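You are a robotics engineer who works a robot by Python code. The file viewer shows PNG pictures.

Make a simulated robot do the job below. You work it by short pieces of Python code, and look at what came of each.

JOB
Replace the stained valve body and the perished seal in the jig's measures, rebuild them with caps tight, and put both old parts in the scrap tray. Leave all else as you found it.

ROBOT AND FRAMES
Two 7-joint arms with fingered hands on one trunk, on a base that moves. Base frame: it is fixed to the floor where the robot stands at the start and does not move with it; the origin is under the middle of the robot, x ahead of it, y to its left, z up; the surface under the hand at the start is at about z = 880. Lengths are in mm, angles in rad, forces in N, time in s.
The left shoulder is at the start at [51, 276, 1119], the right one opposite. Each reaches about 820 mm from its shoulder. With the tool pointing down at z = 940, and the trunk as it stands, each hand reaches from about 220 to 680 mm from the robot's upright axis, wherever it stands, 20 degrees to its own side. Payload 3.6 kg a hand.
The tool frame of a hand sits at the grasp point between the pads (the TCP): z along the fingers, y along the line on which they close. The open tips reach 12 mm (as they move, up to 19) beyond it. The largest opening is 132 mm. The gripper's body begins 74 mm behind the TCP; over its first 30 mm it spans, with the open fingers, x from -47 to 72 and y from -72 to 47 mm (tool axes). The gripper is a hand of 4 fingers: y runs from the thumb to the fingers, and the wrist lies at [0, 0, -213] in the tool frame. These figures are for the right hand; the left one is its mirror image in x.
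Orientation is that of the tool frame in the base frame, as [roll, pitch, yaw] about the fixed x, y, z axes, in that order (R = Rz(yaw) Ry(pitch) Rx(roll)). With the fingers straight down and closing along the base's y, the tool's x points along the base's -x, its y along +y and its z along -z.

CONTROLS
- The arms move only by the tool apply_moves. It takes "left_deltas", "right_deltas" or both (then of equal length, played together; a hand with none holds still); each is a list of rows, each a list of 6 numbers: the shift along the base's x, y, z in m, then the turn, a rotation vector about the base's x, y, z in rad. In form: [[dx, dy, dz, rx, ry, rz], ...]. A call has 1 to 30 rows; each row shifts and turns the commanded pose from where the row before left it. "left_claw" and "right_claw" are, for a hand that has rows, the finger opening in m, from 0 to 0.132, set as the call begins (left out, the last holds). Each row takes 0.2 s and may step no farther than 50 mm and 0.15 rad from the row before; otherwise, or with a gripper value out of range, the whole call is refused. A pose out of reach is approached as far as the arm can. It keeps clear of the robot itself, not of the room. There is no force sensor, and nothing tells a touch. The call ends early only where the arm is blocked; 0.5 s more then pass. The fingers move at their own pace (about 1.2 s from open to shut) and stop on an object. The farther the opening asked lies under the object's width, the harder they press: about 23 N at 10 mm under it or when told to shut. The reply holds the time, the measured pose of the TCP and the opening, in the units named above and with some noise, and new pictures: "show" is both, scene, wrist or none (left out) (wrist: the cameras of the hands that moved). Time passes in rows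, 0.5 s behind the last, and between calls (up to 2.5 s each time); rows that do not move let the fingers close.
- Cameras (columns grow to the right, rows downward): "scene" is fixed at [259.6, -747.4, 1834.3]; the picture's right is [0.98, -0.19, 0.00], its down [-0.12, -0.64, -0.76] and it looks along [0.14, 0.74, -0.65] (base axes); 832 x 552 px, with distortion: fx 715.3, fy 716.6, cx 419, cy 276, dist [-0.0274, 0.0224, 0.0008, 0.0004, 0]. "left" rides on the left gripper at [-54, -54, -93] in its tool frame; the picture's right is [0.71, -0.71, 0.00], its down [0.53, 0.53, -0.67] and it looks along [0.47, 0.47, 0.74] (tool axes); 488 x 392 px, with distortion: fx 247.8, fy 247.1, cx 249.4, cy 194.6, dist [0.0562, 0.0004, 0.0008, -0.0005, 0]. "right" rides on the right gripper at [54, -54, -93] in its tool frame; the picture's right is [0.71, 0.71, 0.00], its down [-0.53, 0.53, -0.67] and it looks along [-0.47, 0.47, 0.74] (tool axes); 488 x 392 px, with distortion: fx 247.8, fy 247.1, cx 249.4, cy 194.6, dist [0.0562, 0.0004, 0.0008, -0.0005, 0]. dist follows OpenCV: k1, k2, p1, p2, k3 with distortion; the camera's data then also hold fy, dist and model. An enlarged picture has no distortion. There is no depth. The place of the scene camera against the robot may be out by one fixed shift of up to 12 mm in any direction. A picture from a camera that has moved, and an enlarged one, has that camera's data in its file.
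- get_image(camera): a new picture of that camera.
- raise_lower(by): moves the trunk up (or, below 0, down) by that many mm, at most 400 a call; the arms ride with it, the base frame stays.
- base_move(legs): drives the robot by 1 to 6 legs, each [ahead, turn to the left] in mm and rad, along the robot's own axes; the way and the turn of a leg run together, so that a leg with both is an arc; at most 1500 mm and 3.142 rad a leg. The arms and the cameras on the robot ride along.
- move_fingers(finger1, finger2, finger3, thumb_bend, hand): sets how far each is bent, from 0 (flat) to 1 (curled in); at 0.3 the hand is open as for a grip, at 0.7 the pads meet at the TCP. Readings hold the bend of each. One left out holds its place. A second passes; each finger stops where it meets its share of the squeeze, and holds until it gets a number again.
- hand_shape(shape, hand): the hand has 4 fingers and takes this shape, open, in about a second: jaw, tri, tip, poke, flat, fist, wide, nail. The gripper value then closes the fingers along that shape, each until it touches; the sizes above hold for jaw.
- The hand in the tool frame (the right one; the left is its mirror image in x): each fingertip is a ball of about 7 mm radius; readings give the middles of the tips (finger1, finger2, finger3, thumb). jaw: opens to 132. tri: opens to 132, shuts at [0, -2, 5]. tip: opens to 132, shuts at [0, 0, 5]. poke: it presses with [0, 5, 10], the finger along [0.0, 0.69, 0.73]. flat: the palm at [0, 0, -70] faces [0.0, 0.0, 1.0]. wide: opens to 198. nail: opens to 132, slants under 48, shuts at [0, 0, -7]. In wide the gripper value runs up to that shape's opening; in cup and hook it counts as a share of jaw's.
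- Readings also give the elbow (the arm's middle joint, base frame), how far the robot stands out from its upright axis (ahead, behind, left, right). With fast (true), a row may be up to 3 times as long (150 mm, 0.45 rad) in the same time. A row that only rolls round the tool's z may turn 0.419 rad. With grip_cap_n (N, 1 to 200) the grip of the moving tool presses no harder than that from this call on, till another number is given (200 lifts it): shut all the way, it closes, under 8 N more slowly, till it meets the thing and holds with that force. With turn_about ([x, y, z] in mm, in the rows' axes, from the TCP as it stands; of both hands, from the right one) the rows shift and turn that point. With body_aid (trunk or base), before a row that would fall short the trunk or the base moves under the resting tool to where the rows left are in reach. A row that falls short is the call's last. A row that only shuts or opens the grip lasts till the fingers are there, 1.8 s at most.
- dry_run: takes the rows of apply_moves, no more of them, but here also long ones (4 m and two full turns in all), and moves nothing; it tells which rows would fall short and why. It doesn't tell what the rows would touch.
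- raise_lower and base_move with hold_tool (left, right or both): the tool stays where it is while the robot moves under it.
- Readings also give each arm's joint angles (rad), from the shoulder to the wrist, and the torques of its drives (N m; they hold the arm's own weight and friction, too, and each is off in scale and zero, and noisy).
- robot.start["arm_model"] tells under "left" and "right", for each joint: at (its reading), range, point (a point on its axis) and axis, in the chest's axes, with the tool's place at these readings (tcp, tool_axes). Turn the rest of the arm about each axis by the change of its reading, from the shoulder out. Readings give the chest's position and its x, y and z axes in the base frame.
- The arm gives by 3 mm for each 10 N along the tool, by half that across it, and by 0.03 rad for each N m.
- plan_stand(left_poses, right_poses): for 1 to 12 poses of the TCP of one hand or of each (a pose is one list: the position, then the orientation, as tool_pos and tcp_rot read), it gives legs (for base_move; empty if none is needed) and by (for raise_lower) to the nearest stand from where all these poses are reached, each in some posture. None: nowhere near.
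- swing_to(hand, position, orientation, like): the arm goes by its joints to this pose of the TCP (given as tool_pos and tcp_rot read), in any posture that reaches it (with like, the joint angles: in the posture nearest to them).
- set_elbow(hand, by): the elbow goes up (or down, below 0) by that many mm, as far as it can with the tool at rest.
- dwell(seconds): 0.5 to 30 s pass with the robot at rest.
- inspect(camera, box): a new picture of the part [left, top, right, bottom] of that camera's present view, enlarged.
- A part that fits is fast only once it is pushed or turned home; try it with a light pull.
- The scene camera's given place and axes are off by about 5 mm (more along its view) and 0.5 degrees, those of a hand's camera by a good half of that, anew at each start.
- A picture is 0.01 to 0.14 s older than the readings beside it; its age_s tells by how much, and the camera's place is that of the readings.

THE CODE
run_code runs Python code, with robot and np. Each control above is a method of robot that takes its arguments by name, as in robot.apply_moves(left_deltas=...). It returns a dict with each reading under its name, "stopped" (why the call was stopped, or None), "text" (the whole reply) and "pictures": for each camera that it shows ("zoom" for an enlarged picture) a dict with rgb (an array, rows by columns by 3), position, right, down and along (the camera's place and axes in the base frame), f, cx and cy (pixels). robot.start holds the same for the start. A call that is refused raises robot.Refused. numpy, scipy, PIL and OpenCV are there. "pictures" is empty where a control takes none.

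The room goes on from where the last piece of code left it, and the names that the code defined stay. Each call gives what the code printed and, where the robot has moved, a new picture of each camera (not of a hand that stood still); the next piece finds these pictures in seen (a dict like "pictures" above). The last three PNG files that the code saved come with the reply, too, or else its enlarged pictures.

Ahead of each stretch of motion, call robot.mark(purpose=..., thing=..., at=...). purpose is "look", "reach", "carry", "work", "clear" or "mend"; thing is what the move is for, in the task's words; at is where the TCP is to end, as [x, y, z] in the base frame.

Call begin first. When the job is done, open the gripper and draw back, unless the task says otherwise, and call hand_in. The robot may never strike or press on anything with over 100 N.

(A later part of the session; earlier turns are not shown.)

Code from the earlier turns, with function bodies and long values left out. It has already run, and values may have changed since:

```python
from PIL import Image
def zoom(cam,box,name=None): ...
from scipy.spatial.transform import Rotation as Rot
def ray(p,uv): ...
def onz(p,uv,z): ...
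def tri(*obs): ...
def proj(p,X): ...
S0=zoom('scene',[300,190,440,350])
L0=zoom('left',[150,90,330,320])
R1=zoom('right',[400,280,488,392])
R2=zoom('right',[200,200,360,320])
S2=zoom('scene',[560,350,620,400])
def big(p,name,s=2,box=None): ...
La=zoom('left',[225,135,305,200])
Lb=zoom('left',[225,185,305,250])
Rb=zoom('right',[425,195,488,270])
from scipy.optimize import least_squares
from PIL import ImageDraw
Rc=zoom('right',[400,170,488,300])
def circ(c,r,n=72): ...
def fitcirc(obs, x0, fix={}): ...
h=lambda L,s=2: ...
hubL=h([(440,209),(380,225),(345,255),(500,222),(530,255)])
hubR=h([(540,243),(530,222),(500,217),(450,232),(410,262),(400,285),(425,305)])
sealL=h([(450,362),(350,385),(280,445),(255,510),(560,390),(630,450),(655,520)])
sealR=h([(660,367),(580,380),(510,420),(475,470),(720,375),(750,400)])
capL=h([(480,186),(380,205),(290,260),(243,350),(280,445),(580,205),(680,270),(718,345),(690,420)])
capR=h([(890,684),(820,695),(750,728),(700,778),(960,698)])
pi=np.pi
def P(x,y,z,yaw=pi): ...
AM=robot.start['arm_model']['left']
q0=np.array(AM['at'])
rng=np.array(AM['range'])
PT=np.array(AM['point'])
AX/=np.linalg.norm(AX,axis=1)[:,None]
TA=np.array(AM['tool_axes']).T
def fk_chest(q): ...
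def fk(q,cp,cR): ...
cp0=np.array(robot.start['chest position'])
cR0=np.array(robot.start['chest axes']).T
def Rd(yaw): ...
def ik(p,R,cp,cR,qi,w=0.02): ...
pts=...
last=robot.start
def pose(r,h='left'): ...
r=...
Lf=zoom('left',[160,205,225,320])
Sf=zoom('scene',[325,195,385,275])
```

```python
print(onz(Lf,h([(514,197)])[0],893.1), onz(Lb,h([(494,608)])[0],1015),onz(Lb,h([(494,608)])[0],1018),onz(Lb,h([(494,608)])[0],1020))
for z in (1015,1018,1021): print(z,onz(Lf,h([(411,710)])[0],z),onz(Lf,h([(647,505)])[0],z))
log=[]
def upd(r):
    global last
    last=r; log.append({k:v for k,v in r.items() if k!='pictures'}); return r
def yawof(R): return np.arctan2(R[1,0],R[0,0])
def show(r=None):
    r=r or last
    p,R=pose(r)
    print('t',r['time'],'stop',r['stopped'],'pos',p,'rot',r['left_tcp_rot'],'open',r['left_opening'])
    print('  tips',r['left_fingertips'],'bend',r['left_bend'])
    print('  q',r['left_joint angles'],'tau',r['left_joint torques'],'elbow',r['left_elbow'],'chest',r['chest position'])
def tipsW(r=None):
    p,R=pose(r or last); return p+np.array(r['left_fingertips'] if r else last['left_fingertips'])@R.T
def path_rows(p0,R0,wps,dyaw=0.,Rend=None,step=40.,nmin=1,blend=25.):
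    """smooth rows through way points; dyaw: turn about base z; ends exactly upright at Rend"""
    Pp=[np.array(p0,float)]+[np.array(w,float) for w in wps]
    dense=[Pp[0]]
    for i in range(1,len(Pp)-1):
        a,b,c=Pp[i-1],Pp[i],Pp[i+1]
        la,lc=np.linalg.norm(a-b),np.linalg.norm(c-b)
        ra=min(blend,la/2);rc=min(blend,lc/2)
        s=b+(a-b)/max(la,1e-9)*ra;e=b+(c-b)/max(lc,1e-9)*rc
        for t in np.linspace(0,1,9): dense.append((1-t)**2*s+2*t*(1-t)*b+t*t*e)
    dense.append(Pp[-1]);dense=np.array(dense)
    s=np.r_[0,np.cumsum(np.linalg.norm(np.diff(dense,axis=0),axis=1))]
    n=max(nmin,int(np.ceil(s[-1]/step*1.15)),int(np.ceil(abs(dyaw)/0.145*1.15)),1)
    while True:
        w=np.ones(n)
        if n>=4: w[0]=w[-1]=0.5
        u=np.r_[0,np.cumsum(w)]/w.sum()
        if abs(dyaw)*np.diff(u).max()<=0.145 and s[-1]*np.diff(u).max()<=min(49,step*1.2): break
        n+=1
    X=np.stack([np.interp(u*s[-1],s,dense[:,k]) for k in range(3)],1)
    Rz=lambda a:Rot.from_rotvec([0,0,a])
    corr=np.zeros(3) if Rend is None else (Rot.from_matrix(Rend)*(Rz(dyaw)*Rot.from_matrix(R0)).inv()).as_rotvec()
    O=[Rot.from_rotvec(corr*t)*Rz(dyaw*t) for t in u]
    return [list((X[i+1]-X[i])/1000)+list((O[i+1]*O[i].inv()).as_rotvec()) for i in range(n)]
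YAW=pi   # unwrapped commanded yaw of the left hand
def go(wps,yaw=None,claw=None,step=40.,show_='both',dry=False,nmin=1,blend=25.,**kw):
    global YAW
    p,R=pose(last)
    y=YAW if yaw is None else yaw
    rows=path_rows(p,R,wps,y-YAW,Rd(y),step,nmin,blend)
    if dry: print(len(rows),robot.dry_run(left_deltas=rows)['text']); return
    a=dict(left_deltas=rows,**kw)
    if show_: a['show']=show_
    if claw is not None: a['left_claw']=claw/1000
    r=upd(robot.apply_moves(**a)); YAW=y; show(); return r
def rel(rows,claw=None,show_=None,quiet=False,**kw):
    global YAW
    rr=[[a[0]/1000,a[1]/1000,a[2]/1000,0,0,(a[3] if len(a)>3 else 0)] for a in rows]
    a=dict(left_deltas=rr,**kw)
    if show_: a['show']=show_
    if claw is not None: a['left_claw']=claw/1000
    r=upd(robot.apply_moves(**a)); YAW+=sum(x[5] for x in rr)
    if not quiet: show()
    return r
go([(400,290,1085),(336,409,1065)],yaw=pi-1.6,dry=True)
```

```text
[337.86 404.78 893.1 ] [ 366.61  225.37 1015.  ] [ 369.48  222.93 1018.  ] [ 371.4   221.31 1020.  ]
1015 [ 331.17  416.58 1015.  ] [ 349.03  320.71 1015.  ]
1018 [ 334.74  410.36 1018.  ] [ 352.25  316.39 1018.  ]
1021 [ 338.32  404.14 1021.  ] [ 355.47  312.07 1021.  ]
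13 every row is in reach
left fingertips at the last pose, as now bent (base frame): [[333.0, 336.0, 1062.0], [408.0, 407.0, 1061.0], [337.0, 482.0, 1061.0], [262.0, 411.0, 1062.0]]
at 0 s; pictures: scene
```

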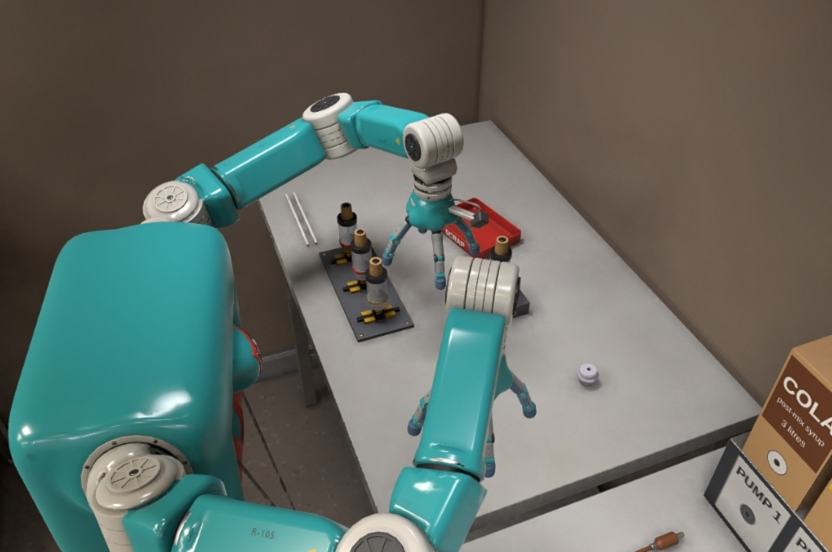

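```python
robot.mark(purpose='reach',thing='cap of the measure with the stained valve body',at=[337,407,993])
r=go([(385,320,1080),(337,407,1068),(337,407,1050)],yaw=pi-1.6,claw=70)
views={}
views['v0']=dict(r=robot.start,pic=robot.start['pictures']['left'])
views['v1']=dict(r=r,pic=r['pictures']['left'])
```

```text
t 3.7 stop None pos [ 335.4  406.4 1053.1] rot [-3.141, 0.004, 1.542] open 69.7
  tips [[-41.2, 0.9, 5.9], [0.0, 40.7, 4.9], [40.8, 0.0, 4.8], [0.3, -42.2, 5.3]] bend [0.49, 0.49, 0.49, 0.49]
  q [1.346, 1.801, -0.902, 2.107, -1.131, 1.726, -2.461] tau [6.03, 3.36, 4.86, -2.19, -0.1, 0.14, -0.08] elbow [104.8, 572.1, 1208.4] chest [11.9, 0.1, 1096.8]
at 4 s; pictures: scene, left
```

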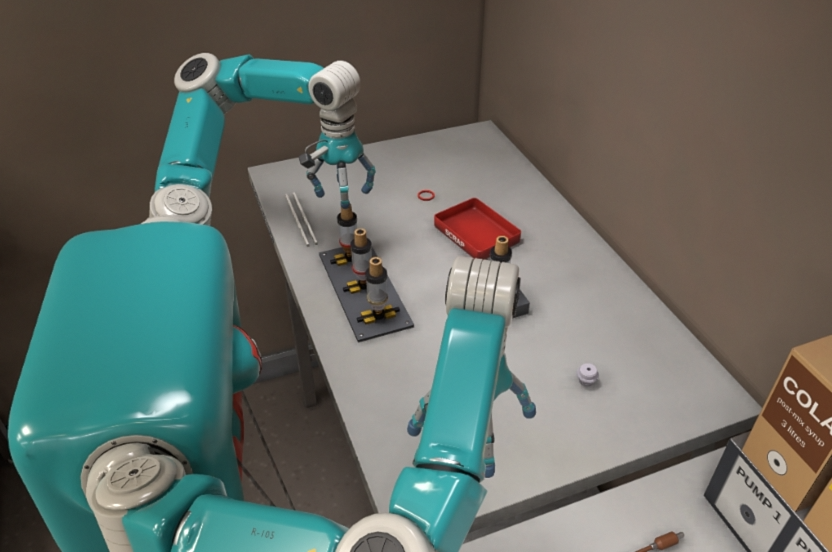

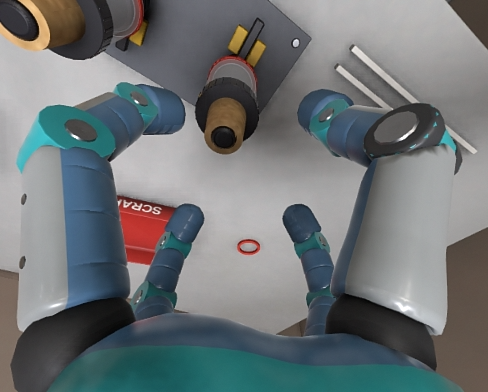

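```python
print(seen['left']['position'],r['pictures']['left']['position'])
A1=zoom('left',[185,10,305,160]); big(A1,'z1.png',2)
A2=zoom('left',[218,222,278,272]); big(A2,'z2.png',2)
SA=zoom('scene',[290,130,400,260],'z3.png')
print(A1['position'])
```

```text
[ 279.1  354.5 1144.6] [ 279.1  354.5 1144.6]
[ 279.1  354.5 1144.6]
at 4 s; pictures: z1.png, z2.png, z3.png
```

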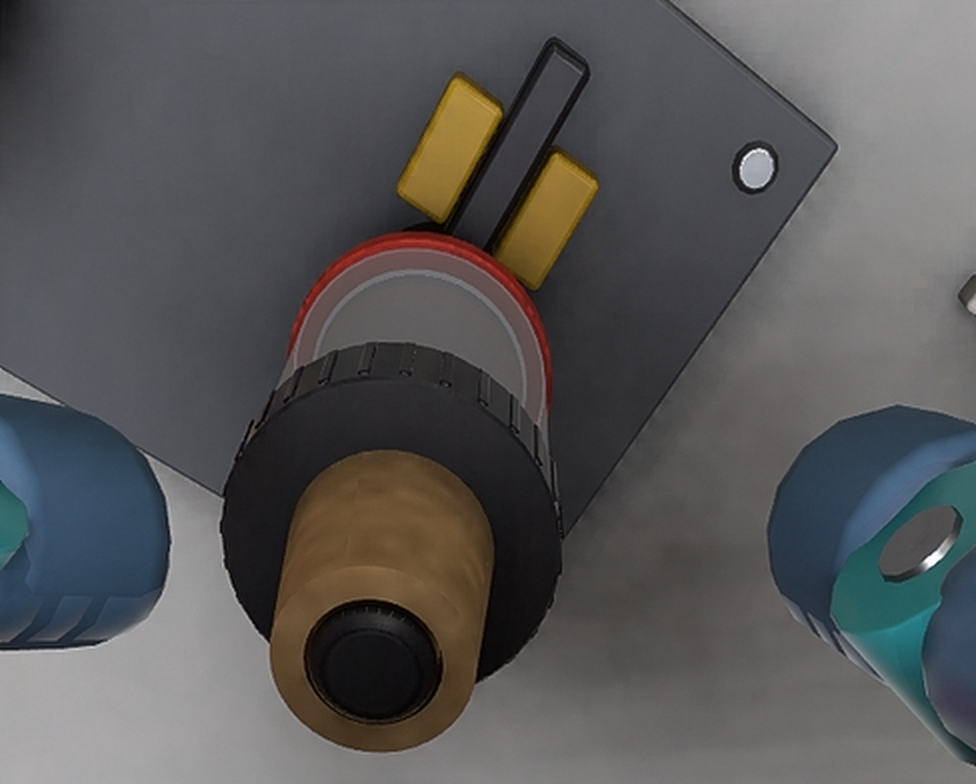

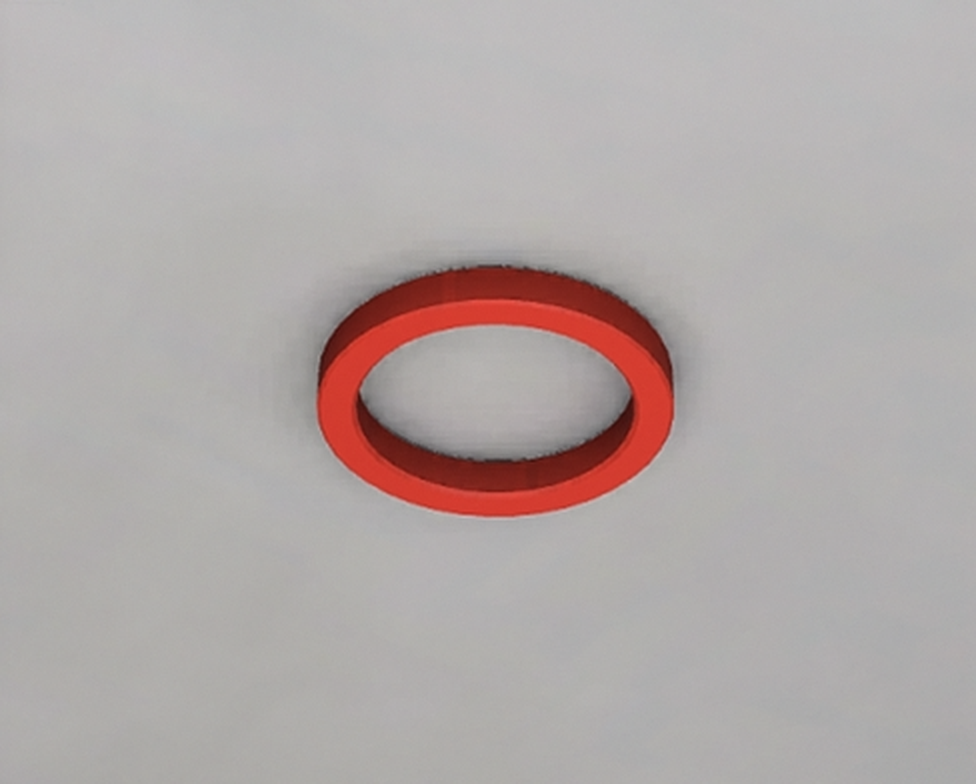

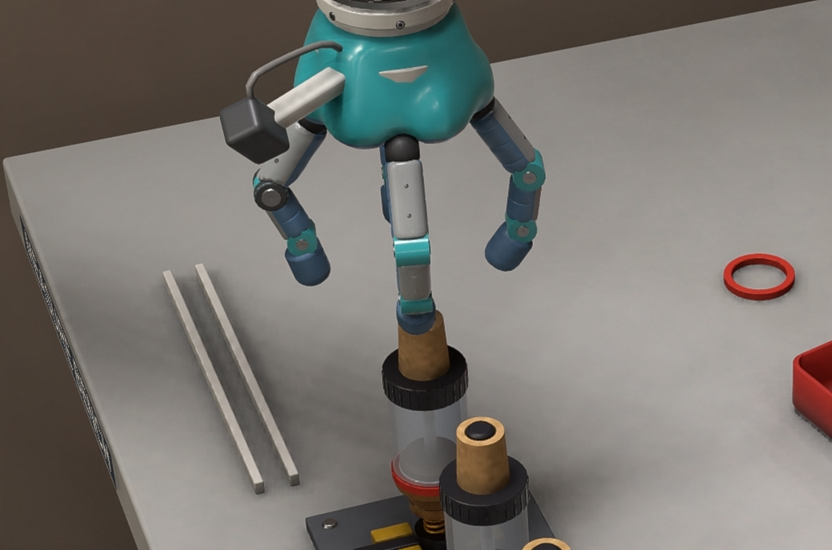

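```python
corkA=h([(373,751),(270,655),(475,660),(300,722),(445,726),(370,566),(300,592),(445,595)])
corkF=h([(411,686),(356,708),(467,712),(380,690),(445,694)])
print('cork',fitcirc([(A1,corkA),(Lf,corkF)],[337,407,1018,10]))
capA=h([(390,376),(300,402),(222,525),(250,612),(480,405),(545,475),(562,545),(530,640)])
capF=h([(440,528),(390,534),(350,553),(338,572),(490,537),(530,562),(538,583),(515,610),(355,598)])
print('cap top',fitcirc([(A1,capA),(Lf,capF)],[337,407,988,20]))
sealA=h([(420,236),(350,257),(302,320),(500,268),(545,345)])
sealF=h([(480,281),(440,287),(410,307),(400,330),(520,286),(550,298)])
print('seal top',fitcirc([(A1,sealA),(Lf,sealF)],[337,407,932,20]))
ro=h([(497,298),(318,402),(497,517),(674,408),(370,330),(620,332),(370,483),(622,487)])
ri=h([(497,324),(357,405),(497,491),(635,408)])
rb=h([(497,267),(400,283),(600,287)])
print('spare',tri((A2,h([(496,407)])[0]),(R1,(243,104))))
for z in (876,880,884):
    a=fitcirc([(A2,ro)],[531,591,z,20],{2:z});print(a,fitcirc([(A2,ri)],[531,591,z,16],{2:z}), fitcirc([(A2,rb)],a[0],{0:a[0][0],1:a[0][1],3:a[0][3]}))
print('screw far-left',onz(A1,h([(756,167)])[0],882),tri((A1,h([(756,167)])[0]),(S0,(260,220))))
```

```text
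cork (array([ 339.08,  391.6 , 1025.28,   10.62]), 3.21)
cap top (array([340.7 , 393.47, 998.95,  20.62]), 2.8)
seal top (array([340.15, 392.58, 943.59,  23.03]), 1.13)
spare (array([533.96, 593.35, 883.2 ]), [4.4, 4.4])
(array([547.85, 604.61, 876.  ,  20.4 ]), 0.18) (array([547.62, 604.36, 876.  ,  15.77]), 0.05) (array([547.85, 604.61, 871.42,  20.4 ]), 0.07)
(array([543.85, 600.88, 880.  ,  20.1 ]), 0.18) (array([543.62, 600.64, 880.  ,  15.53]), 0.05) (array([543.85, 600.88, 875.49,  20.1 ]), 0.06)
(array([539.85, 597.16, 884.  ,  19.8 ]), 0.18) (array([539.62, 596.92, 884.  ,  15.3 ]), 0.05) (array([539.85, 597.16, 879.55,  19.8 ]), 0.06)
screw far-left [286.63 418.02 882.  ] (array([284.91, 411.4 , 909.34]), [0.9, 0.9])
at 4 s; pictures: none, as the robot has not moved
```

```python
for z in (1010,1018,1025): print(z,onz(A1,h([(373,659)])[0],z), fitcirc([(A1,corkA)],[337,407,z,10],{2:z}),fitcirc([(Lf,corkF)],[337,407,z,10],{2:z}))
print(tri((A1,h([(373,659)])[0]),(Lf,h([(411,710)])[0])))
print({k:v for k,v in A1.items() if k!='rgb'})
print({k:v for k,v in seen['left'].items() if k!='rgb'})
print(onz(seen['left'],(223,138),1018))
for nm,pic,rr in [('v0',views['v0']['pic'],views['v0']['r']),('v1',views['v1']['pic'],views['v1']['r'])]:
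    p,R=pose(rr); print(nm,R.T@(pic['position']-p),R.T@pic['right']*100,R.T@pic['down']*100,R.T@pic['along']*100)
    print(fk(np.array(rr['left_joint angles']),np.array(rr['chest position']),np.array(rr['chest axes']).T)[0],p)
```

```text
1010 [ 343.27  393.11 1010.  ] (array([ 343.71,  393.44, 1010.  ,   11.49]), 0.18) (array([ 151733.66, -169650.68,    1010.  ,  227702.24]), 4.79)
1018 [ 339.46  390.82 1018.  ] (array([ 339.87,  391.13, 1018.  ,   10.81]), 0.17) (array([ 334.3 ,  410.52, 1018.  ,   10.89]), 0.27)
1025 [ 336.12  388.81 1025.  ] (array([ 336.51,  389.1 , 1025.  ,   10.21]), 0.16) (array([ 342.66,  396.01, 1025.  ,   10.38]), 0.25)
(array([ 340.72,  392.5 , 1023.28]), [4.3, 4.3])
{'position': array([ 279.1,  354.5, 1144.6]), 'right': array([-0.69,  0.73, -0.  ]), 'down': array([0.54, 0.51, 0.66]), 'along': array([ 0.48,  0.45, -0.75]), 'f': 666.8, 'cx': 255.5, 'cy': 484.5, 'age_s': 0.034}
{'position': array([ 279.1,  354.5, 1144.6]), 'right': array([-0.69,  0.73, -0.  ]), 'down': array([0.54, 0.51, 0.66]), 'along': array([ 0.48,  0.45, -0.75]), 'f': 247.8, 'cx': 249.4, 'cy': 194.6, 'fy': 247.1, 'dist': array([ 0.06,  0.  ,  0.  , -0.  ,  0.  ]), 'model': 'radial', 'age_s': 0.034}
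[ 340.22  391.02 1018.  ]
v0 [-54.45 -54.81 -93.3 ] [ 70.68 -70.75   0.12] [ 52.72  52.55 -66.78] [47.18 47.27 74.44]
[ 456.93  156.64 1075.13] [ 457.3  156.9 1073.7]
v1 [-53.87 -54.84 -91.25] [ 70.72 -70.7    0.11] [ 52.75  52.66 -66.66] [47.09 47.21 74.54]
[ 334.89  406.22 1052.93] [ 335.4  406.4 1053.1]
at 4 s; pictures: none, as the robot has not moved
```

```python
B1=zoom('left',[0,0,200,165]); big(B1,'z1.png',2)
B2=zoom('left',[288,20,488,185]); big(B2,'z2.png',2)
B3=zoom('left',[140,180,345,330]); big(B3,'z3.png',2)
```

```text
at 4 s; pictures: z1.png, z2.png, z3.png
```

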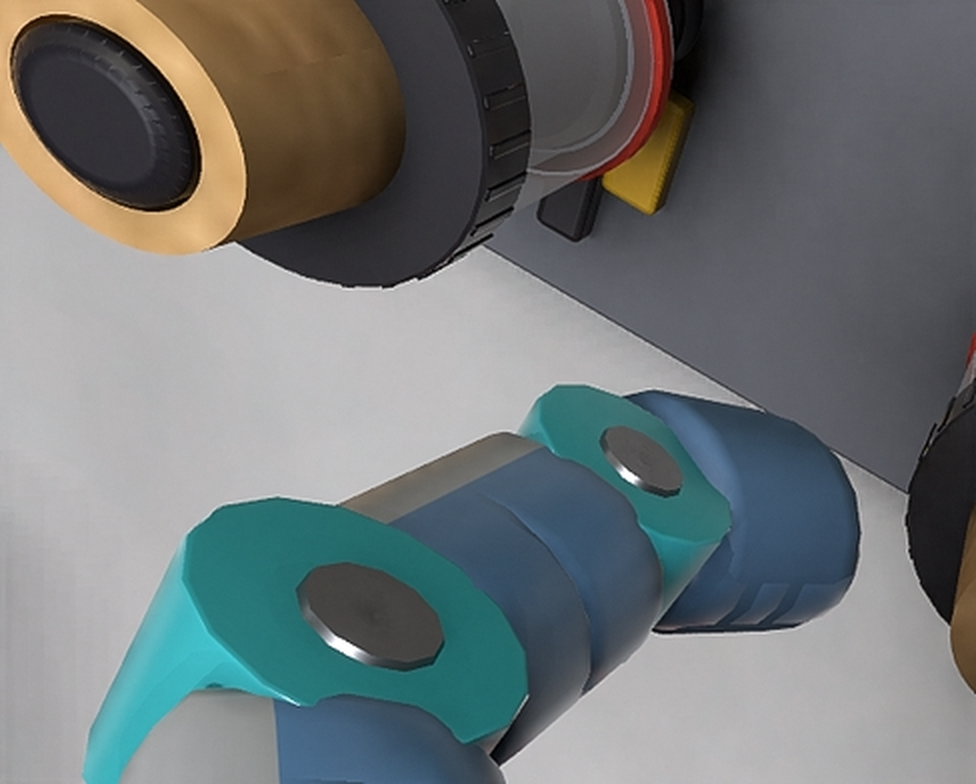

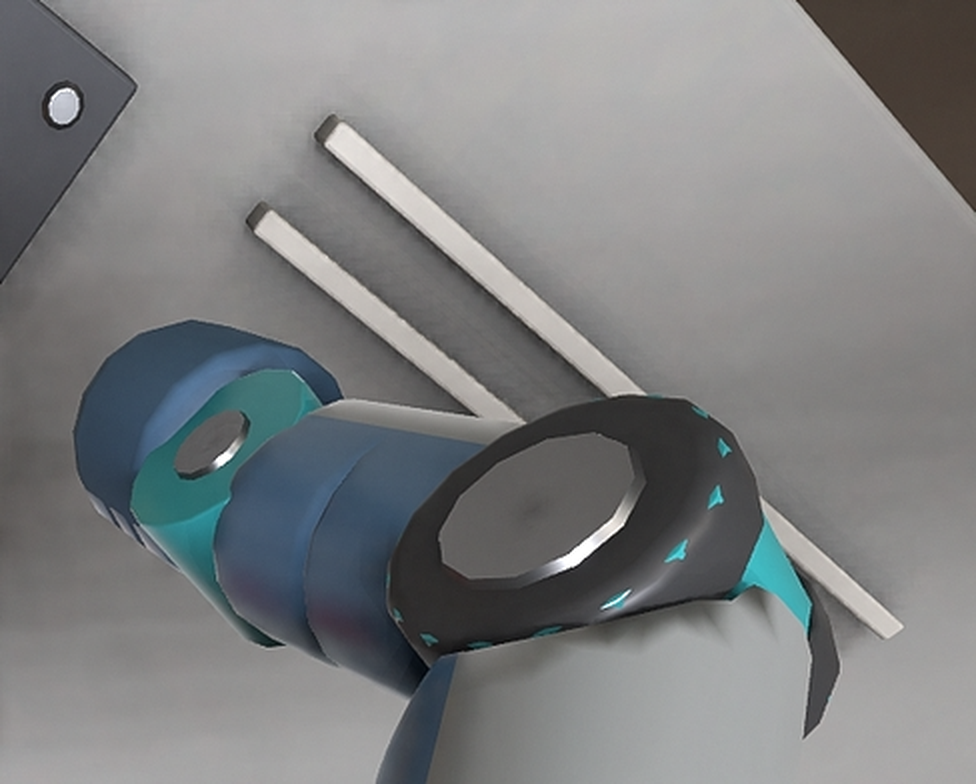

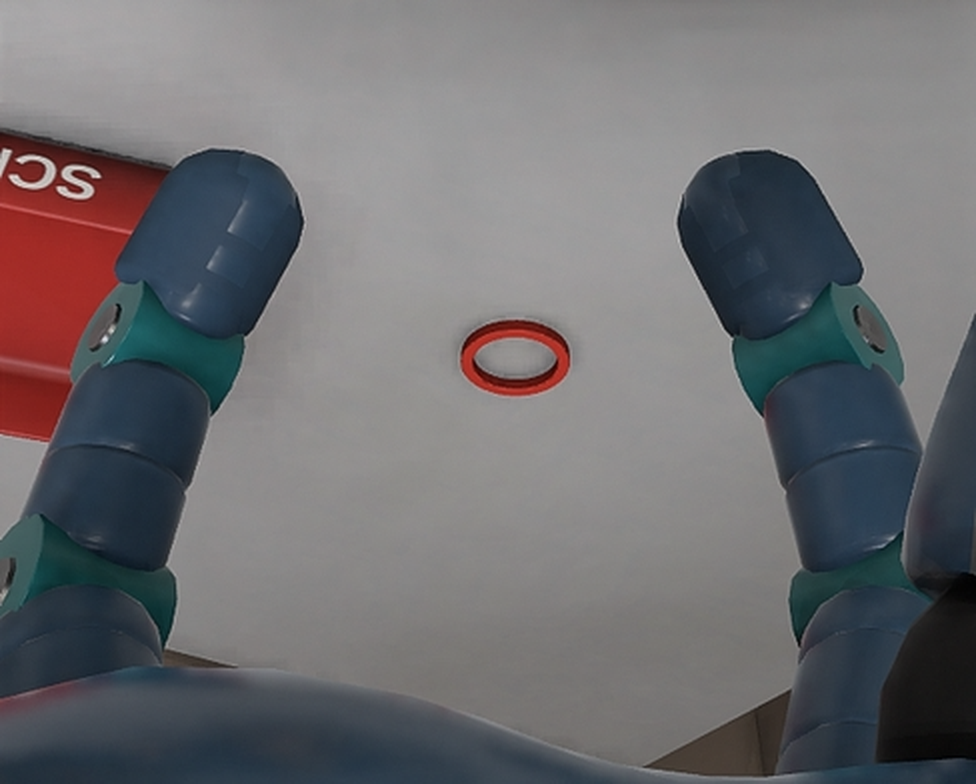

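```python
SB=zoom('scene',[280,180,400,270],'z1.png')
SC=zoom('scene',[410,180,540,270],'z2.png')
SD=zoom('scene',[330,260,430,345],'z3.png')
```

```text
at 4 s; pictures: z1.png, z2.png, z3.png
```

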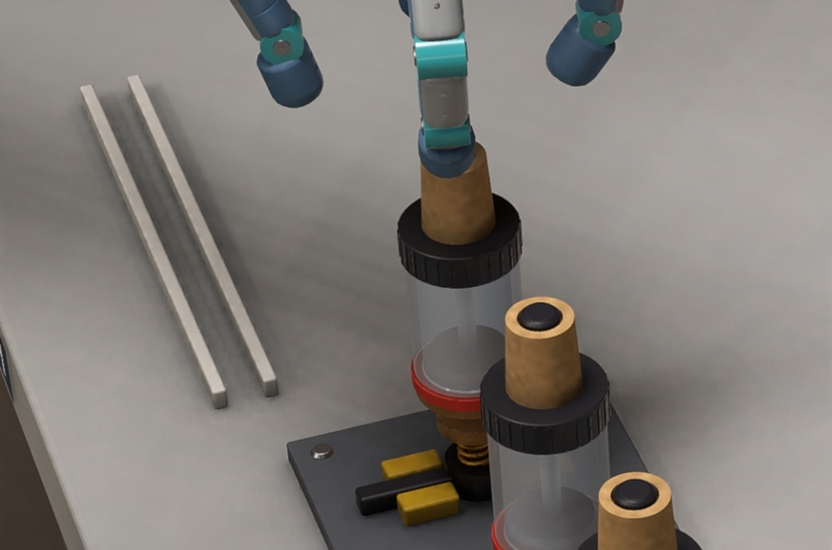

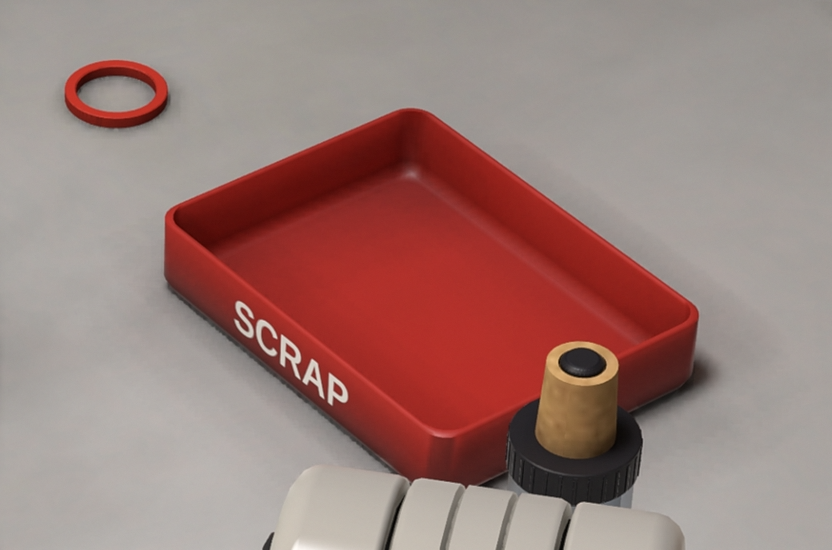

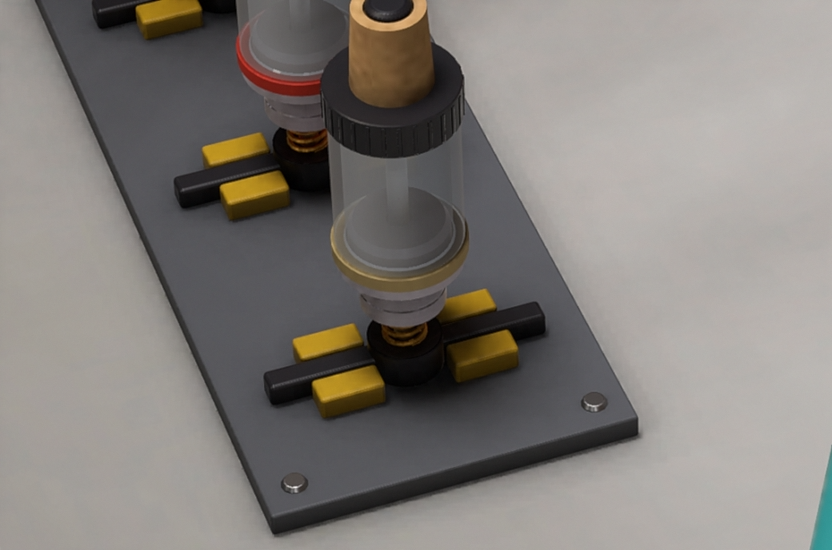

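```python
def H(a,b,s=2): return ((a+.5)/s-.5,(b+.5)/s-.5)
def axes(p): 
    M=np.stack([p['right'],p['down'],p['along']],1); u,_,v=np.linalg.svd(M); return u@v
def corrected(p,e):
    M=axes(p); q=dict(p); q['position']=np.array(p['position'])+M@e[:3]
    M2=M@Rot.from_rotvec(e[3:6]).as_matrix(); q['right'],q['down'],q['along']=M2.T; return q
# nominal camera in tool
Mc=np.array([[0.7071,-0.7071,0],[0.527,0.527,-0.6667],[0.4714,0.4714,0.7454]]).T
Pc=np.array([-54.3,-54.3,-92.6])
OBS=[]  # (feature, cam, pic, uv, sigma px)
def ob(f,cam,pic,uv,s=1.5): OBS.append((f,cam,pic,uv,s))
for f,l in {
 'corkF':[('L',A1,H(373,659)),('L',Lf,H(411,709.5)),('S',Sf,(355.5,70))],
 'corkM':[('L',B1,H(108,114)),('L',Lf,H(647,505)),('S',SB,(540,318))],
 'corkN':[('L',Lb,H(494,607)),('S',SB,(635,495))],
 'sFL':[('L',A1,H(756,167)),('S',SB,(322,450))],
 'sNL':[('S',SD,(294,481)),('L',L0,(354,107)),('R',Rc,(377,65))],
 'sNR':[('S',SD,(594,400)),('L',L0,(255,42))],
 'spareseal':[('L',A2,H(496,407)),('S',SC,(116,89)),('R',R1,(243,103))],
 'rodA':[('L',B2,H(335,130)),('S',SB,(219,392))],
 'rodB':[('L',B2,H(266,218)),('S',SB,(268,380))],
 'rodA2':[('L',B2,H(895,633)),('S',SB,(86,88))],
 'cFL':[('L',A1,H(836,148)),('S',SB,(288,445))],
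 'body':[('R',R2,(91,169)),('S',S2,(402,208))],
 'yF1':[('L',A1,H(450,150)),('S',SB,(427,498))],
 'yF2':[('L',A1,H(548,222)),('S',SB,(410,463))],
 'yN1':[('L',La,H(638,302)),('S',SD,(348,383)),('R',Rb,H(543,149))],
 'yN2':[('S',SD,(327,340)),('R',Rb,H(604,194))],
 'yN3':[('L',La,H(328,118)),('S',SD,(482,345))],
 }.items():
    for c,p,uv in l: ob(f,c,p,uv,2.0)
r1=views['v1']['r']; T1=tipsW(r1)
print(T1)
KNOWN=[('S',SB,(294,84),T1[3],5),('S',SB,(576,64),T1[1],5),('S',SB,(446,155),T1[0],6)]
MIRR=[((B1,H(643,457)),(B2,H(209,441))),((B3,H(103,326)),(B3,H(868,328))),((B3,H(303,215)),(B3,H(678,215)))]
SAMEZ=[('corkF','corkM'),('corkM','corkN'),('sFL','sNL'),('sNL','sNR'),('rodA','rodB'),('rodA','rodA2'),('yF1','yF2'),('yF1','yN1'),('yN1','yN2'),('yN1','yN3')]
def toolpic(p):
    q=dict(p); q['position']=Pc; q['right'],q['down'],q['along']=Mc.T; return q
EXTRA=[]
def ba():
    global E,FEAT
    names=sorted({o[0] for o in OBS})
    X0=[]
    for n in names:
        l=[(o[2],o[3]) for o in OBS if o[0]==n]; X0.append(tri(*l)[0])
    keyf=lambda o:(o[1],tuple(np.round(o[2]['position'],1)))
    poses=sorted({keyf(o) for o in OBS if o[1]!='S'})
    def unpack(x):
        e={'L':x[0:6],'R':x[6:12],'S':x[12:18]}
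        pe={k:x[18+6*i:24+6*i] for i,k in enumerate(poses)}
        F={n:x[18+6*len(poses)+3*i:][:3] for i,n in enumerate(names)}
        return e,pe,F
    def res(x):
        e,pe,F=unpack(x);o=[]
        for k in 'LR': o+=list(e[k][:3]/3)+list(e[k][3:]/0.006)
        o+=list(e['S'][:3]/8)+list(e['S'][3:]/0.009)
        for k in poses: o+=list(pe[k][:3]/0.5)+list(pe[k][3:]/0.002)
        for ob_ in OBS:
            f,c,p,uv,s=ob_; ee=e[c]+(pe[keyf(ob_)] if c!='S' else 0)
            o+=list((proj(corrected(p,ee),F[f])[0]-uv)/s)
        for c,p,uv,X,s in KNOWN: o+=list((proj(corrected(p,e[c]),X)[0]-uv)/s)
        for (pa,ua),(pb,ub) in MIRR:
            oa,da=ray(corrected(toolpic(pa),e['L']),ua); ob2,db=ray(corrected(toolpic(pb),e['L']),ub)
            # the two points are mirror images in x=y, at a known distance from that plane
            half=MH[MIRR.index(((pa,ua),(pb,ub)))] if False else None
            ob2=ob2[[1,0,2]];db=db[[1,0,2]]
            n=np.cross(da,db)
            # compare at the depth where the ray meets the plane of the finger
            o+=[0]
        for a,b in SAMEZ: o.append((F[a][2]-F[b][2])/0.4)
        for fn in EXTRA: o+=list(fn(e,F))
        return np.array(o)
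    x0=np.r_[np.zeros(18+6*len(poses)),np.ravel(X0)]
    sc_=np.r_[np.tile([1,1,1,.003,.003,.003],3+len(poses)),np.ones(3*len(names))]
    s=least_squares(res,x0,x_scale=sc_,loss='soft_l1',f_scale=2.)
    E,pe,FEAT=unpack(s.x)
    C=np.linalg.inv(s.jac.T@s.jac);sd=np.sqrt(np.diag(C));es,_,Fs=unpack(sd)
    print('cost',s.cost,'n',len(s.fun))
    for k in E: print(k,E[k][:3],np.degrees(E[k][3:]),'+-',es[k][:3],np.degrees(es[k][3:]))
    for n in names: print(n,FEAT[n],Fs[n])
MIRR=[]
def mirror_res(e,F):
    o=[]
    # discs lie on the side of a finger: about 9.5 mm off the finger's plane
    for (pa,ua),(pb,ub),off in [((B1,H(643,457)),(B2,H(209,441)),-8.5),((B3,H(103,326)),(B3,H(868,328)),-8.5)]:
        pts_=[]
        for p,u in ((pa,ua),(pb,ub)):
            oo,d=ray(corrected(toolpic(p),e['L']),u)
            t=(-9.0-oo[2])/d[2]; pts_.append(oo+t*d)
        o+=list((pts_[0]-pts_[1][[1,0,2]])[:2]/0.5)
    return o
EXTRA=[mirror_res]
ba()
```

```text
[[ 335.11  365.17 1047.36]
 [ 376.08  405.21 1048.18]
 [ 336.57  447.16 1048.14]
 [ 293.22  407.89 1047.82]]
cost 32.87226086939775 n 134
L [3.33 3.29 2.51] [ 0.2   0.18 -0.32] +- [0.61 1.15 1.46] [0.19 0.22 0.16]
R [ 0.98  0.19 -2.24] [-0.32 -0.    0.28] +- [2.38 2.13 2.76] [0.24 0.22 0.25]
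S [7.17 3.29 3.9 ] [-0.19 -0.15 -0.23] +- [4.63 4.32 5.25] [0.19 0.19 0.19]
body [705.18   6.11 905.93] [4.33 5.36 6.77]
cFL [275.52 428.35 888.26] [1.01 1.38 2.  ]
corkF [ 337.23  394.38 1024.33] [0.73 0.92 1.33]
corkM [ 353.89  306.   1024.25] [0.68 0.92 1.31]
corkN [ 370.57  217.1  1024.27] [0.73 0.96 1.33]
rodA [254.16 460.51 889.23] [1.12 1.56 2.  ]
rodA2 [217.41 655.95 889.21] [1.63 2.69 2.04]
rodB [271.47 464.21 889.23] [1.09 1.58 2.  ]
sFL [286.5  420.44 890.54] [0.98 1.24 1.75]
sNL [332.63 174.76 890.51] [0.94 1.48 1.75]
sNR [421.41 191.49 890.48] [0.96 1.42 1.78]
spareseal [536.01 600.47 885.49] [1.62 2.17 2.43]
yF1 [318.74 381.31 897.04] [0.88 1.08 1.58]
yF2 [315.08 400.15 897.07] [0.91 1.12 1.59]
yN1 [352.31 204.51 897.08] [0.83 1.14 1.59]
yN2 [348.58 223.31 897.08] [0.86 1.42 1.64]
yN3 [392.18 212.56 897.15] [0.8  1.1  1.62]
at 4 s; pictures: none, as the robot has not moved
```

```python
CL=lambda p:corrected(p,E['L']); CR=lambda p:corrected(p,E['R']); CS=lambda p:corrected(p,E['S'])
print('cork',fitcirc([(CL(A1),corkA),(CL(Lf),corkF)],[337,394,1024,10]))
print('cap top',fitcirc([(CL(A1),capA),(CL(Lf),capF)],[337,394,998,20]))
print('seal top',fitcirc([(CL(A1),sealA),(CL(Lf),sealF)],[337,394,940,20]))
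print('N hub',fitcirc([(CL(La),hubL),(CR(Rb),hubR)],[370,217,903,12]))
print('N seal top',fitcirc([(CL(La),sealL),(CR(Rb),sealR)],[370,217,940,20]))
print('N cap top',fitcirc([(CL(Lb),capL),(CR(Rb),capR)],[370,217,998,20]))
def overlay(pic,circles,name,s=2,pts_=None):
    im=Image.fromarray(pic['rgb']);im=im.resize((int(im.width*s),int(im.height*s)),Image.LANCZOS);d=ImageDraw.Draw(im)
    for c in circles:
        uv=(proj(pic,circ(c[:3],c[3],60))+.5)*s-.5
        for u,v in uv: d.ellipse([u-1,v-1,u+1,v+1],fill=(0,255,0))
    for X in (pts_ if pts_ is not None else []):
        u,v=(proj(pic,X)[0]+.5)*s-.5; d.line([u-6,v,u+6,v],fill=(255,0,255));d.line([u,v-6,u,v+6],fill=(255,0,255))
    im.save(name)
def zsil(pic,uv,c):
    # height and radius of a point on the near meridian or silhouette: closest approach of ray to the axis
    o,d=ray(pic,uv);t=((np.array(c)-o[:2])@d[:2])/(d[:2]@d[:2]);X=o+t*d;return X[2],np.hypot(*(X[:2]-c))
def zat(pic,uv,c,r):
    o,d=ray(pic,uv);a=d[:2]@d[:2];b=2*d[:2]@(o[:2]-c);cc=(o[:2]-c)@(o[:2]-c)-r*r
    t=(-b-np.sqrt(b*b-4*a*cc))/(2*a);return (o+t*d)[2]
cN=FEAT['corkN'][:2];cF=FEAT['corkF'][:2]
print('cap bottom/top',zat(CL(Lb),H(480,84),cN,20.5),zat(CL(Lb),H(480,186),cN,20.5),'far',zat(CL(Lf),H(440,476),cF,20.5),zat(CL(Lf),H(440,528),cF,20.5))
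print('seal bottom/top',zat(CL(Lf),H(480,267),cF,20),zat(CL(Lf),H(480,282),cF,20),'flange bottom',zat(CL(Lf),H(482,259),cF,19.5))
```

```text
cork (array([ 336.82,  394.28, 1024.87,   10.25]), 0.23)
cap top (array([336.69, 394.42, 998.24,  19.41]), 0.6)
seal top (array([336.6 , 394.37, 939.55,  19.06]), 0.49)
N hub (array([370.2 , 217.28, 901.99,  10.86]), 0.36)
N seal top (array([369.97, 217.58, 939.4 ,  18.77]), 0.55)
N cap top (array([369.15, 218.5 , 995.22,  19.1 ]), 1.63)
cap bottom/top 988.0922491650708 999.9491533747344 far 987.9187976817777 998.7874546664941
seal bottom/top 937.0048823450101 940.9769042550766 flange bottom 934.4620029169962
at 4 s; pictures: none, as the robot has not moved
```

```python
def pose_cam(pic):
    R=axes(pic)@axes(dict(right=Mc[:,0],down=Mc[:,1],along=Mc[:,2])).T
    return np.array(pic['position'])-R@Pc,R
print(pose_cam(A1)[0],Rot.from_matrix(pose_cam(A1)[1]).as_euler('xyz')*1000,pose_cam(La)[0],Rot.from_matrix(pose_cam(La)[1]).as_euler('xyz')*1000)
_pose=pose
def pose(r,h='left'):
    p,R=_pose(r,h)
    pic=r.get('pictures',{}).get('left') if h=='left' else None
    if pic is not None:
        p2,R2_=pose_cam(pic); p=(p+p2)/2
        R=(Rot.from_rotvec(0.75*Rot.from_matrix(R2_@R.T).as_rotvec())*Rot.from_matrix(R)).as_matrix()
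    return p,R
robot.mark(purpose='reach',thing='cap of the measure with the stained valve body',at=[337,394.4,998])
r=go([(337,394.4,1035),(337,394.4,998)],claw=60,step=20)
G1=zoom('left',[150,90,330,270]);big(G1,'z1.png',2)
```

```text
[ 334.95  406.76 1051.75] [3141.43    4.79 1541.87] [ 457.41  156.54 1074.51] [3139.06   -3.16 3141.5 ]
t 5.0 stop None pos [337.21 394.95 997.8 ] rot [3.142, -0.003, 1.541] open 59.2
  tips [[-36.1, -0.1, 5.2], [-0.3, 35.5, 5.5], [36.0, 0.3, 4.6], [0.3, -36.0, 5.4]] bend [0.52, 0.52, 0.52, 0.52]
  q [1.243, 1.78, -0.949, 2.199, -1.232, 1.587, -2.409] tau [5.78, 4.78, 5.06, -1.93, -0.25, -0.07, -0.06] elbow [110.5, 573.4, 1197.2] chest [12.0, 0.0, 1096.8]
at 5 s; pictures: scene, left, z1.png
```

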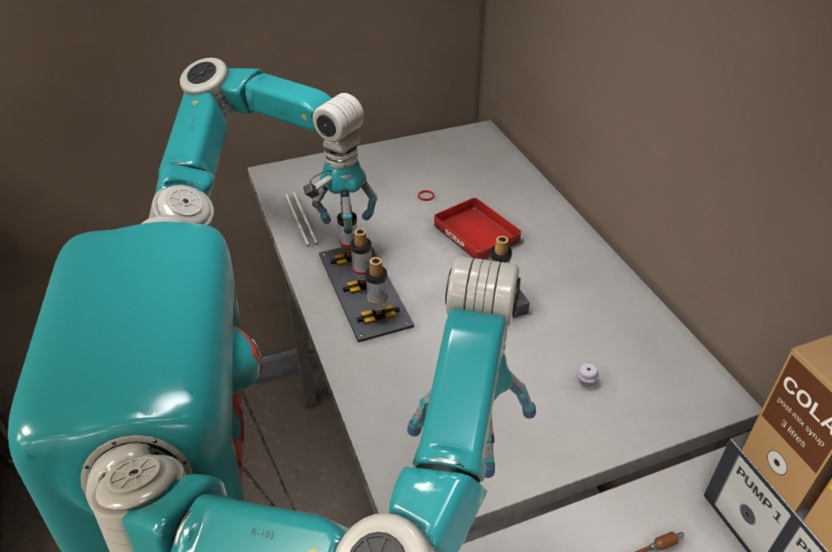

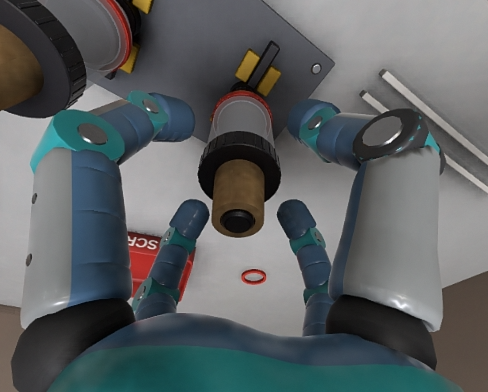

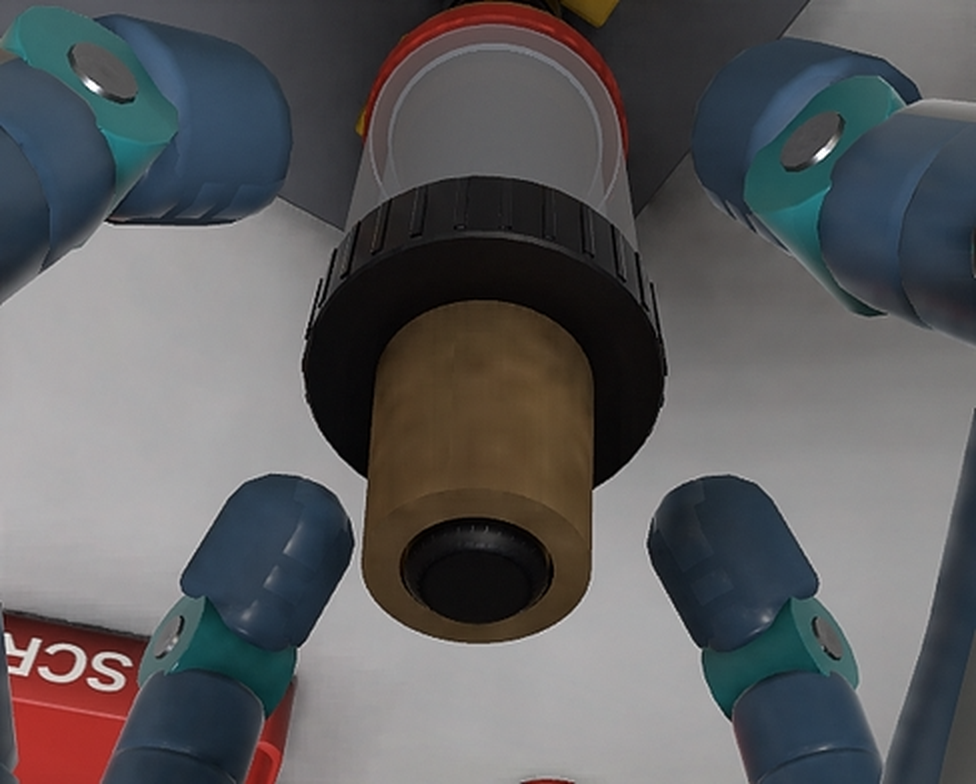

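```python
corkG=h([(480,489),(363,565),(478,642),(592,570),(395,512),(560,514),(397,620),(560,623)])
capG=h([(490,236),(400,255),(330,310),(304,375),(330,445),(580,260),(645,320),(665,385),(635,455)])
capGb=h([(490,176),(400,196),(580,200)])
print('cork',fitcirc([(CL(A1),corkA),(CL(Lf),corkF),(CL(G1),corkG)],[337,394,1024,10]),fitcirc([(CL(A1),corkA),(CL(G1),corkG)],[337,394,1024,10]))
a=fitcirc([(CL(A1),capA),(CL(Lf),capF),(CL(G1),capG)],[337,394,998,20]);print('cap top',a,fitcirc([(CL(A1),capA),(CL(G1),capG)],[337,394,998,20]))
print('cap bottom',fitcirc([(CL(G1),capGb)],a[0]-[0,0,10,0],{0:a[0][0],1:a[0][1],3:a[0][3]}))
print(tipsW())
overlay(CL(G1),[a[0]],'z1.png',pts_=tipsW())
```

```text
cork (array([ 337.22,  394.29, 1025.14,   10.3 ]), 0.49) (array([ 336.14,  393.6 , 1026.92,   10.02]), 0.23)
cap top (array([337.25, 394.42, 998.5 ,  19.26]), 0.84) (array([ 335.57,  393.31, 1002.72,   18.56]), 0.46)
cap bottom (array([337.25, 394.42, 988.83,  19.26]), 0.04)
[[336.07 358.9  992.42]
 [372.7  393.65 992.34]
 [338.57 430.95 993.37]
 [301.25 396.32 992.35]]
at 5 s; pictures: z1.png
```

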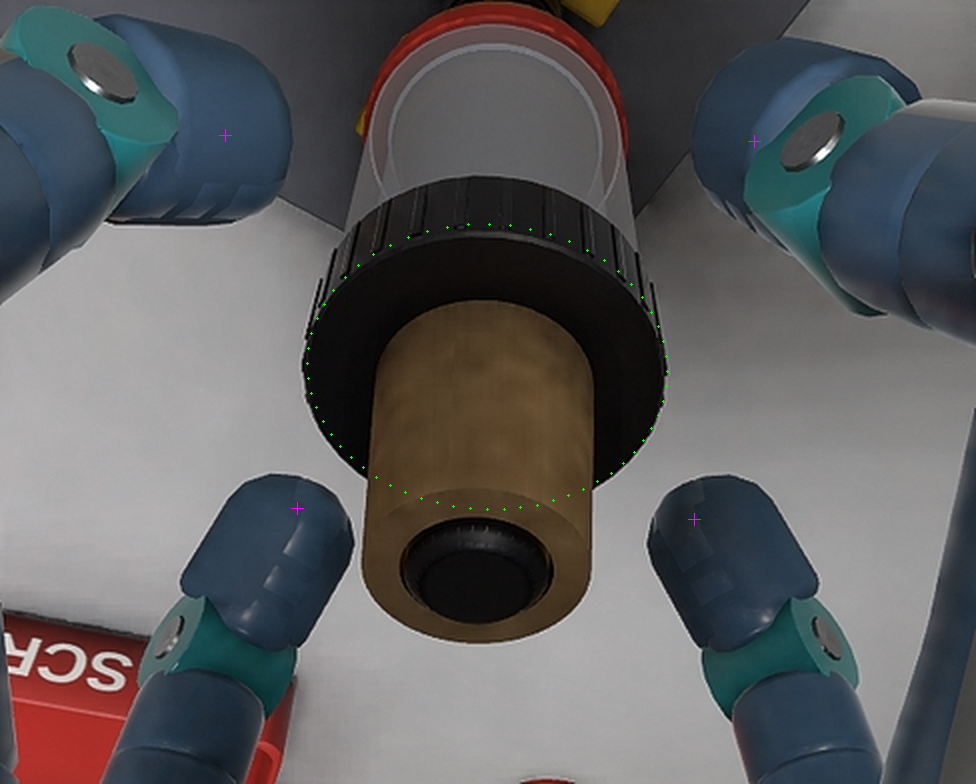

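```python
robot.mark(purpose='work',thing='cap of the measure with the stained valve body',at=[337,394.4,999])
r=rel([[0,-0.4,1.5],[0,0,0],[0,0,0]],claw=0,show_='wrist')
print(tipsW(), tipsW().mean(0))
G2=zoom('left',[150,90,330,270]);big(G2,'z1.png',2)
```

```text
t 6.0 stop None pos [337.24 394.26 998.97] rot [3.142, -0.003, 1.541] open 33.8
  tips [[-24.9, -0.2, 5.2], [-0.6, 25.7, 5.6], [24.9, 0.3, 6.3], [0.6, -23.9, 5.9]] bend [0.59, 0.58, 0.59, 0.6]
  q [1.246, 1.777, -0.948, 2.197, -1.23, 1.592, -2.407] tau [6.45, 4.71, 5.0, -2.39, -0.11, 0.04, 0.03] elbow [112.4, 574.1, 1197.1] chest [11.9, 0.1, 1096.8]
[[336.3  369.39 993.69]
 [362.93 392.89 993.46]
 [338.33 419.16 992.76]
 [313.39 395.61 993.  ]] [337.74 394.26 993.22]
at 6 s; pictures: scene, left, z1.png
```

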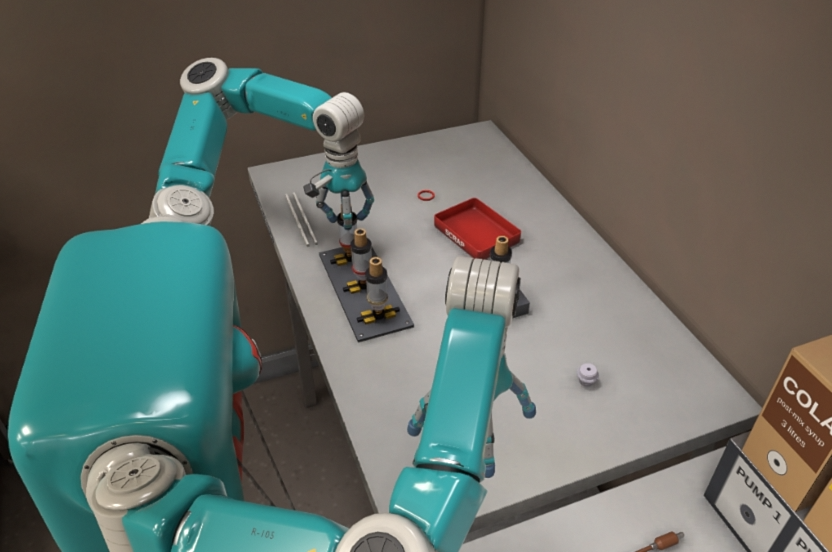

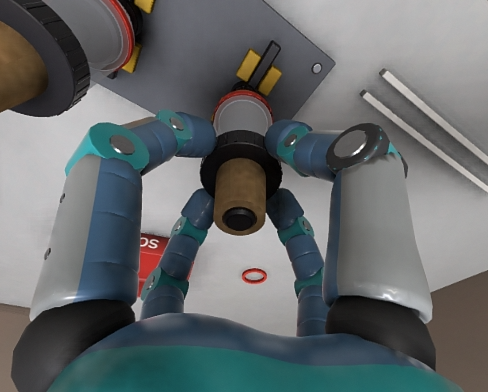

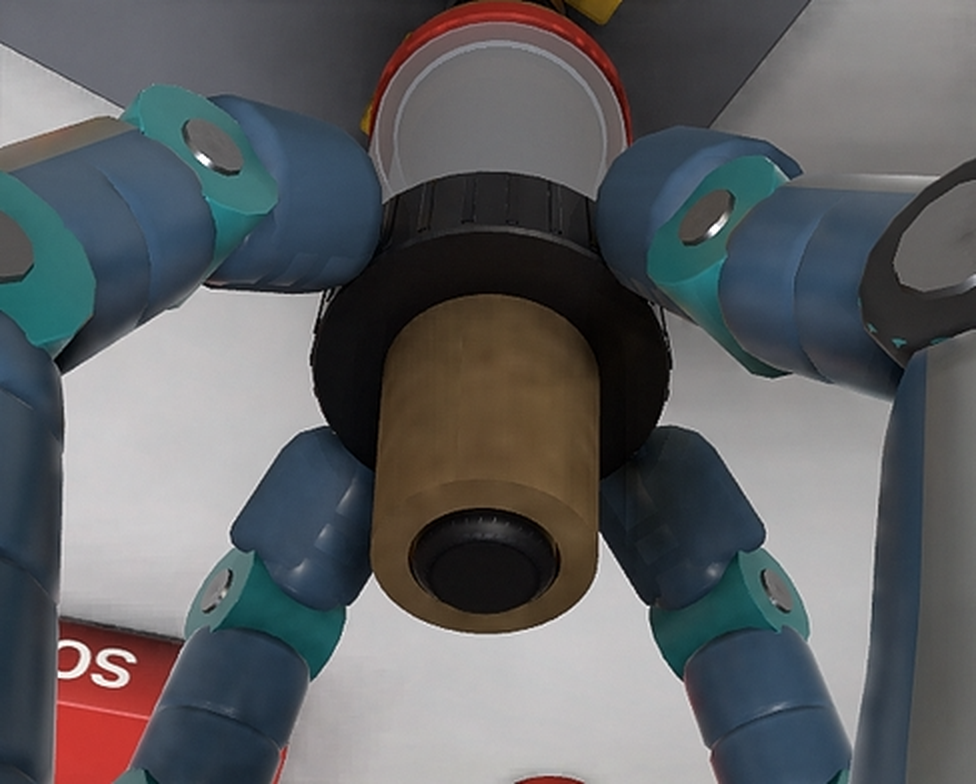

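```python
def roll(angles,**kw): return rel([[0,0,0,a] for a in angles],**kw)
r=roll([0.12,0.25]+[0.35]*5+[0.2],show_='wrist')
print(tipsW().mean(0))
G3=zoom('left',[150,90,330,270]);big(G3,'z1.png',2)
G3w=zoom('left',[120,0,360,190]);big(G3w,'z2.png',2)
SG=zoom('scene',[310,190,390,275],'z3.png')
```

```text
t 8.1 stop None pos [336.54 393.5  998.47] rot [3.141, -0.002, -2.418] open 33.5
  tips [[-23.2, -0.2, 4.6], [0.3, 24.1, 5.3], [22.7, 0.4, 5.6], [-0.1, -20.7, 4.8]] bend [0.61, 0.6, 0.61, 0.6]
  q [1.295, 1.782, -1.005, 2.197, -1.227, 1.58, -0.089] tau [5.95, 4.5, 5.06, -2.55, -0.05, 0.02, 0.04] elbow [108.9, 571.5, 1197.9] chest [12.0, 0.1, 1097.1]
[335.99 394.21 993.4 ]
at 8 s; pictures: scene, left, z1.png, z2.png, z3.png
```

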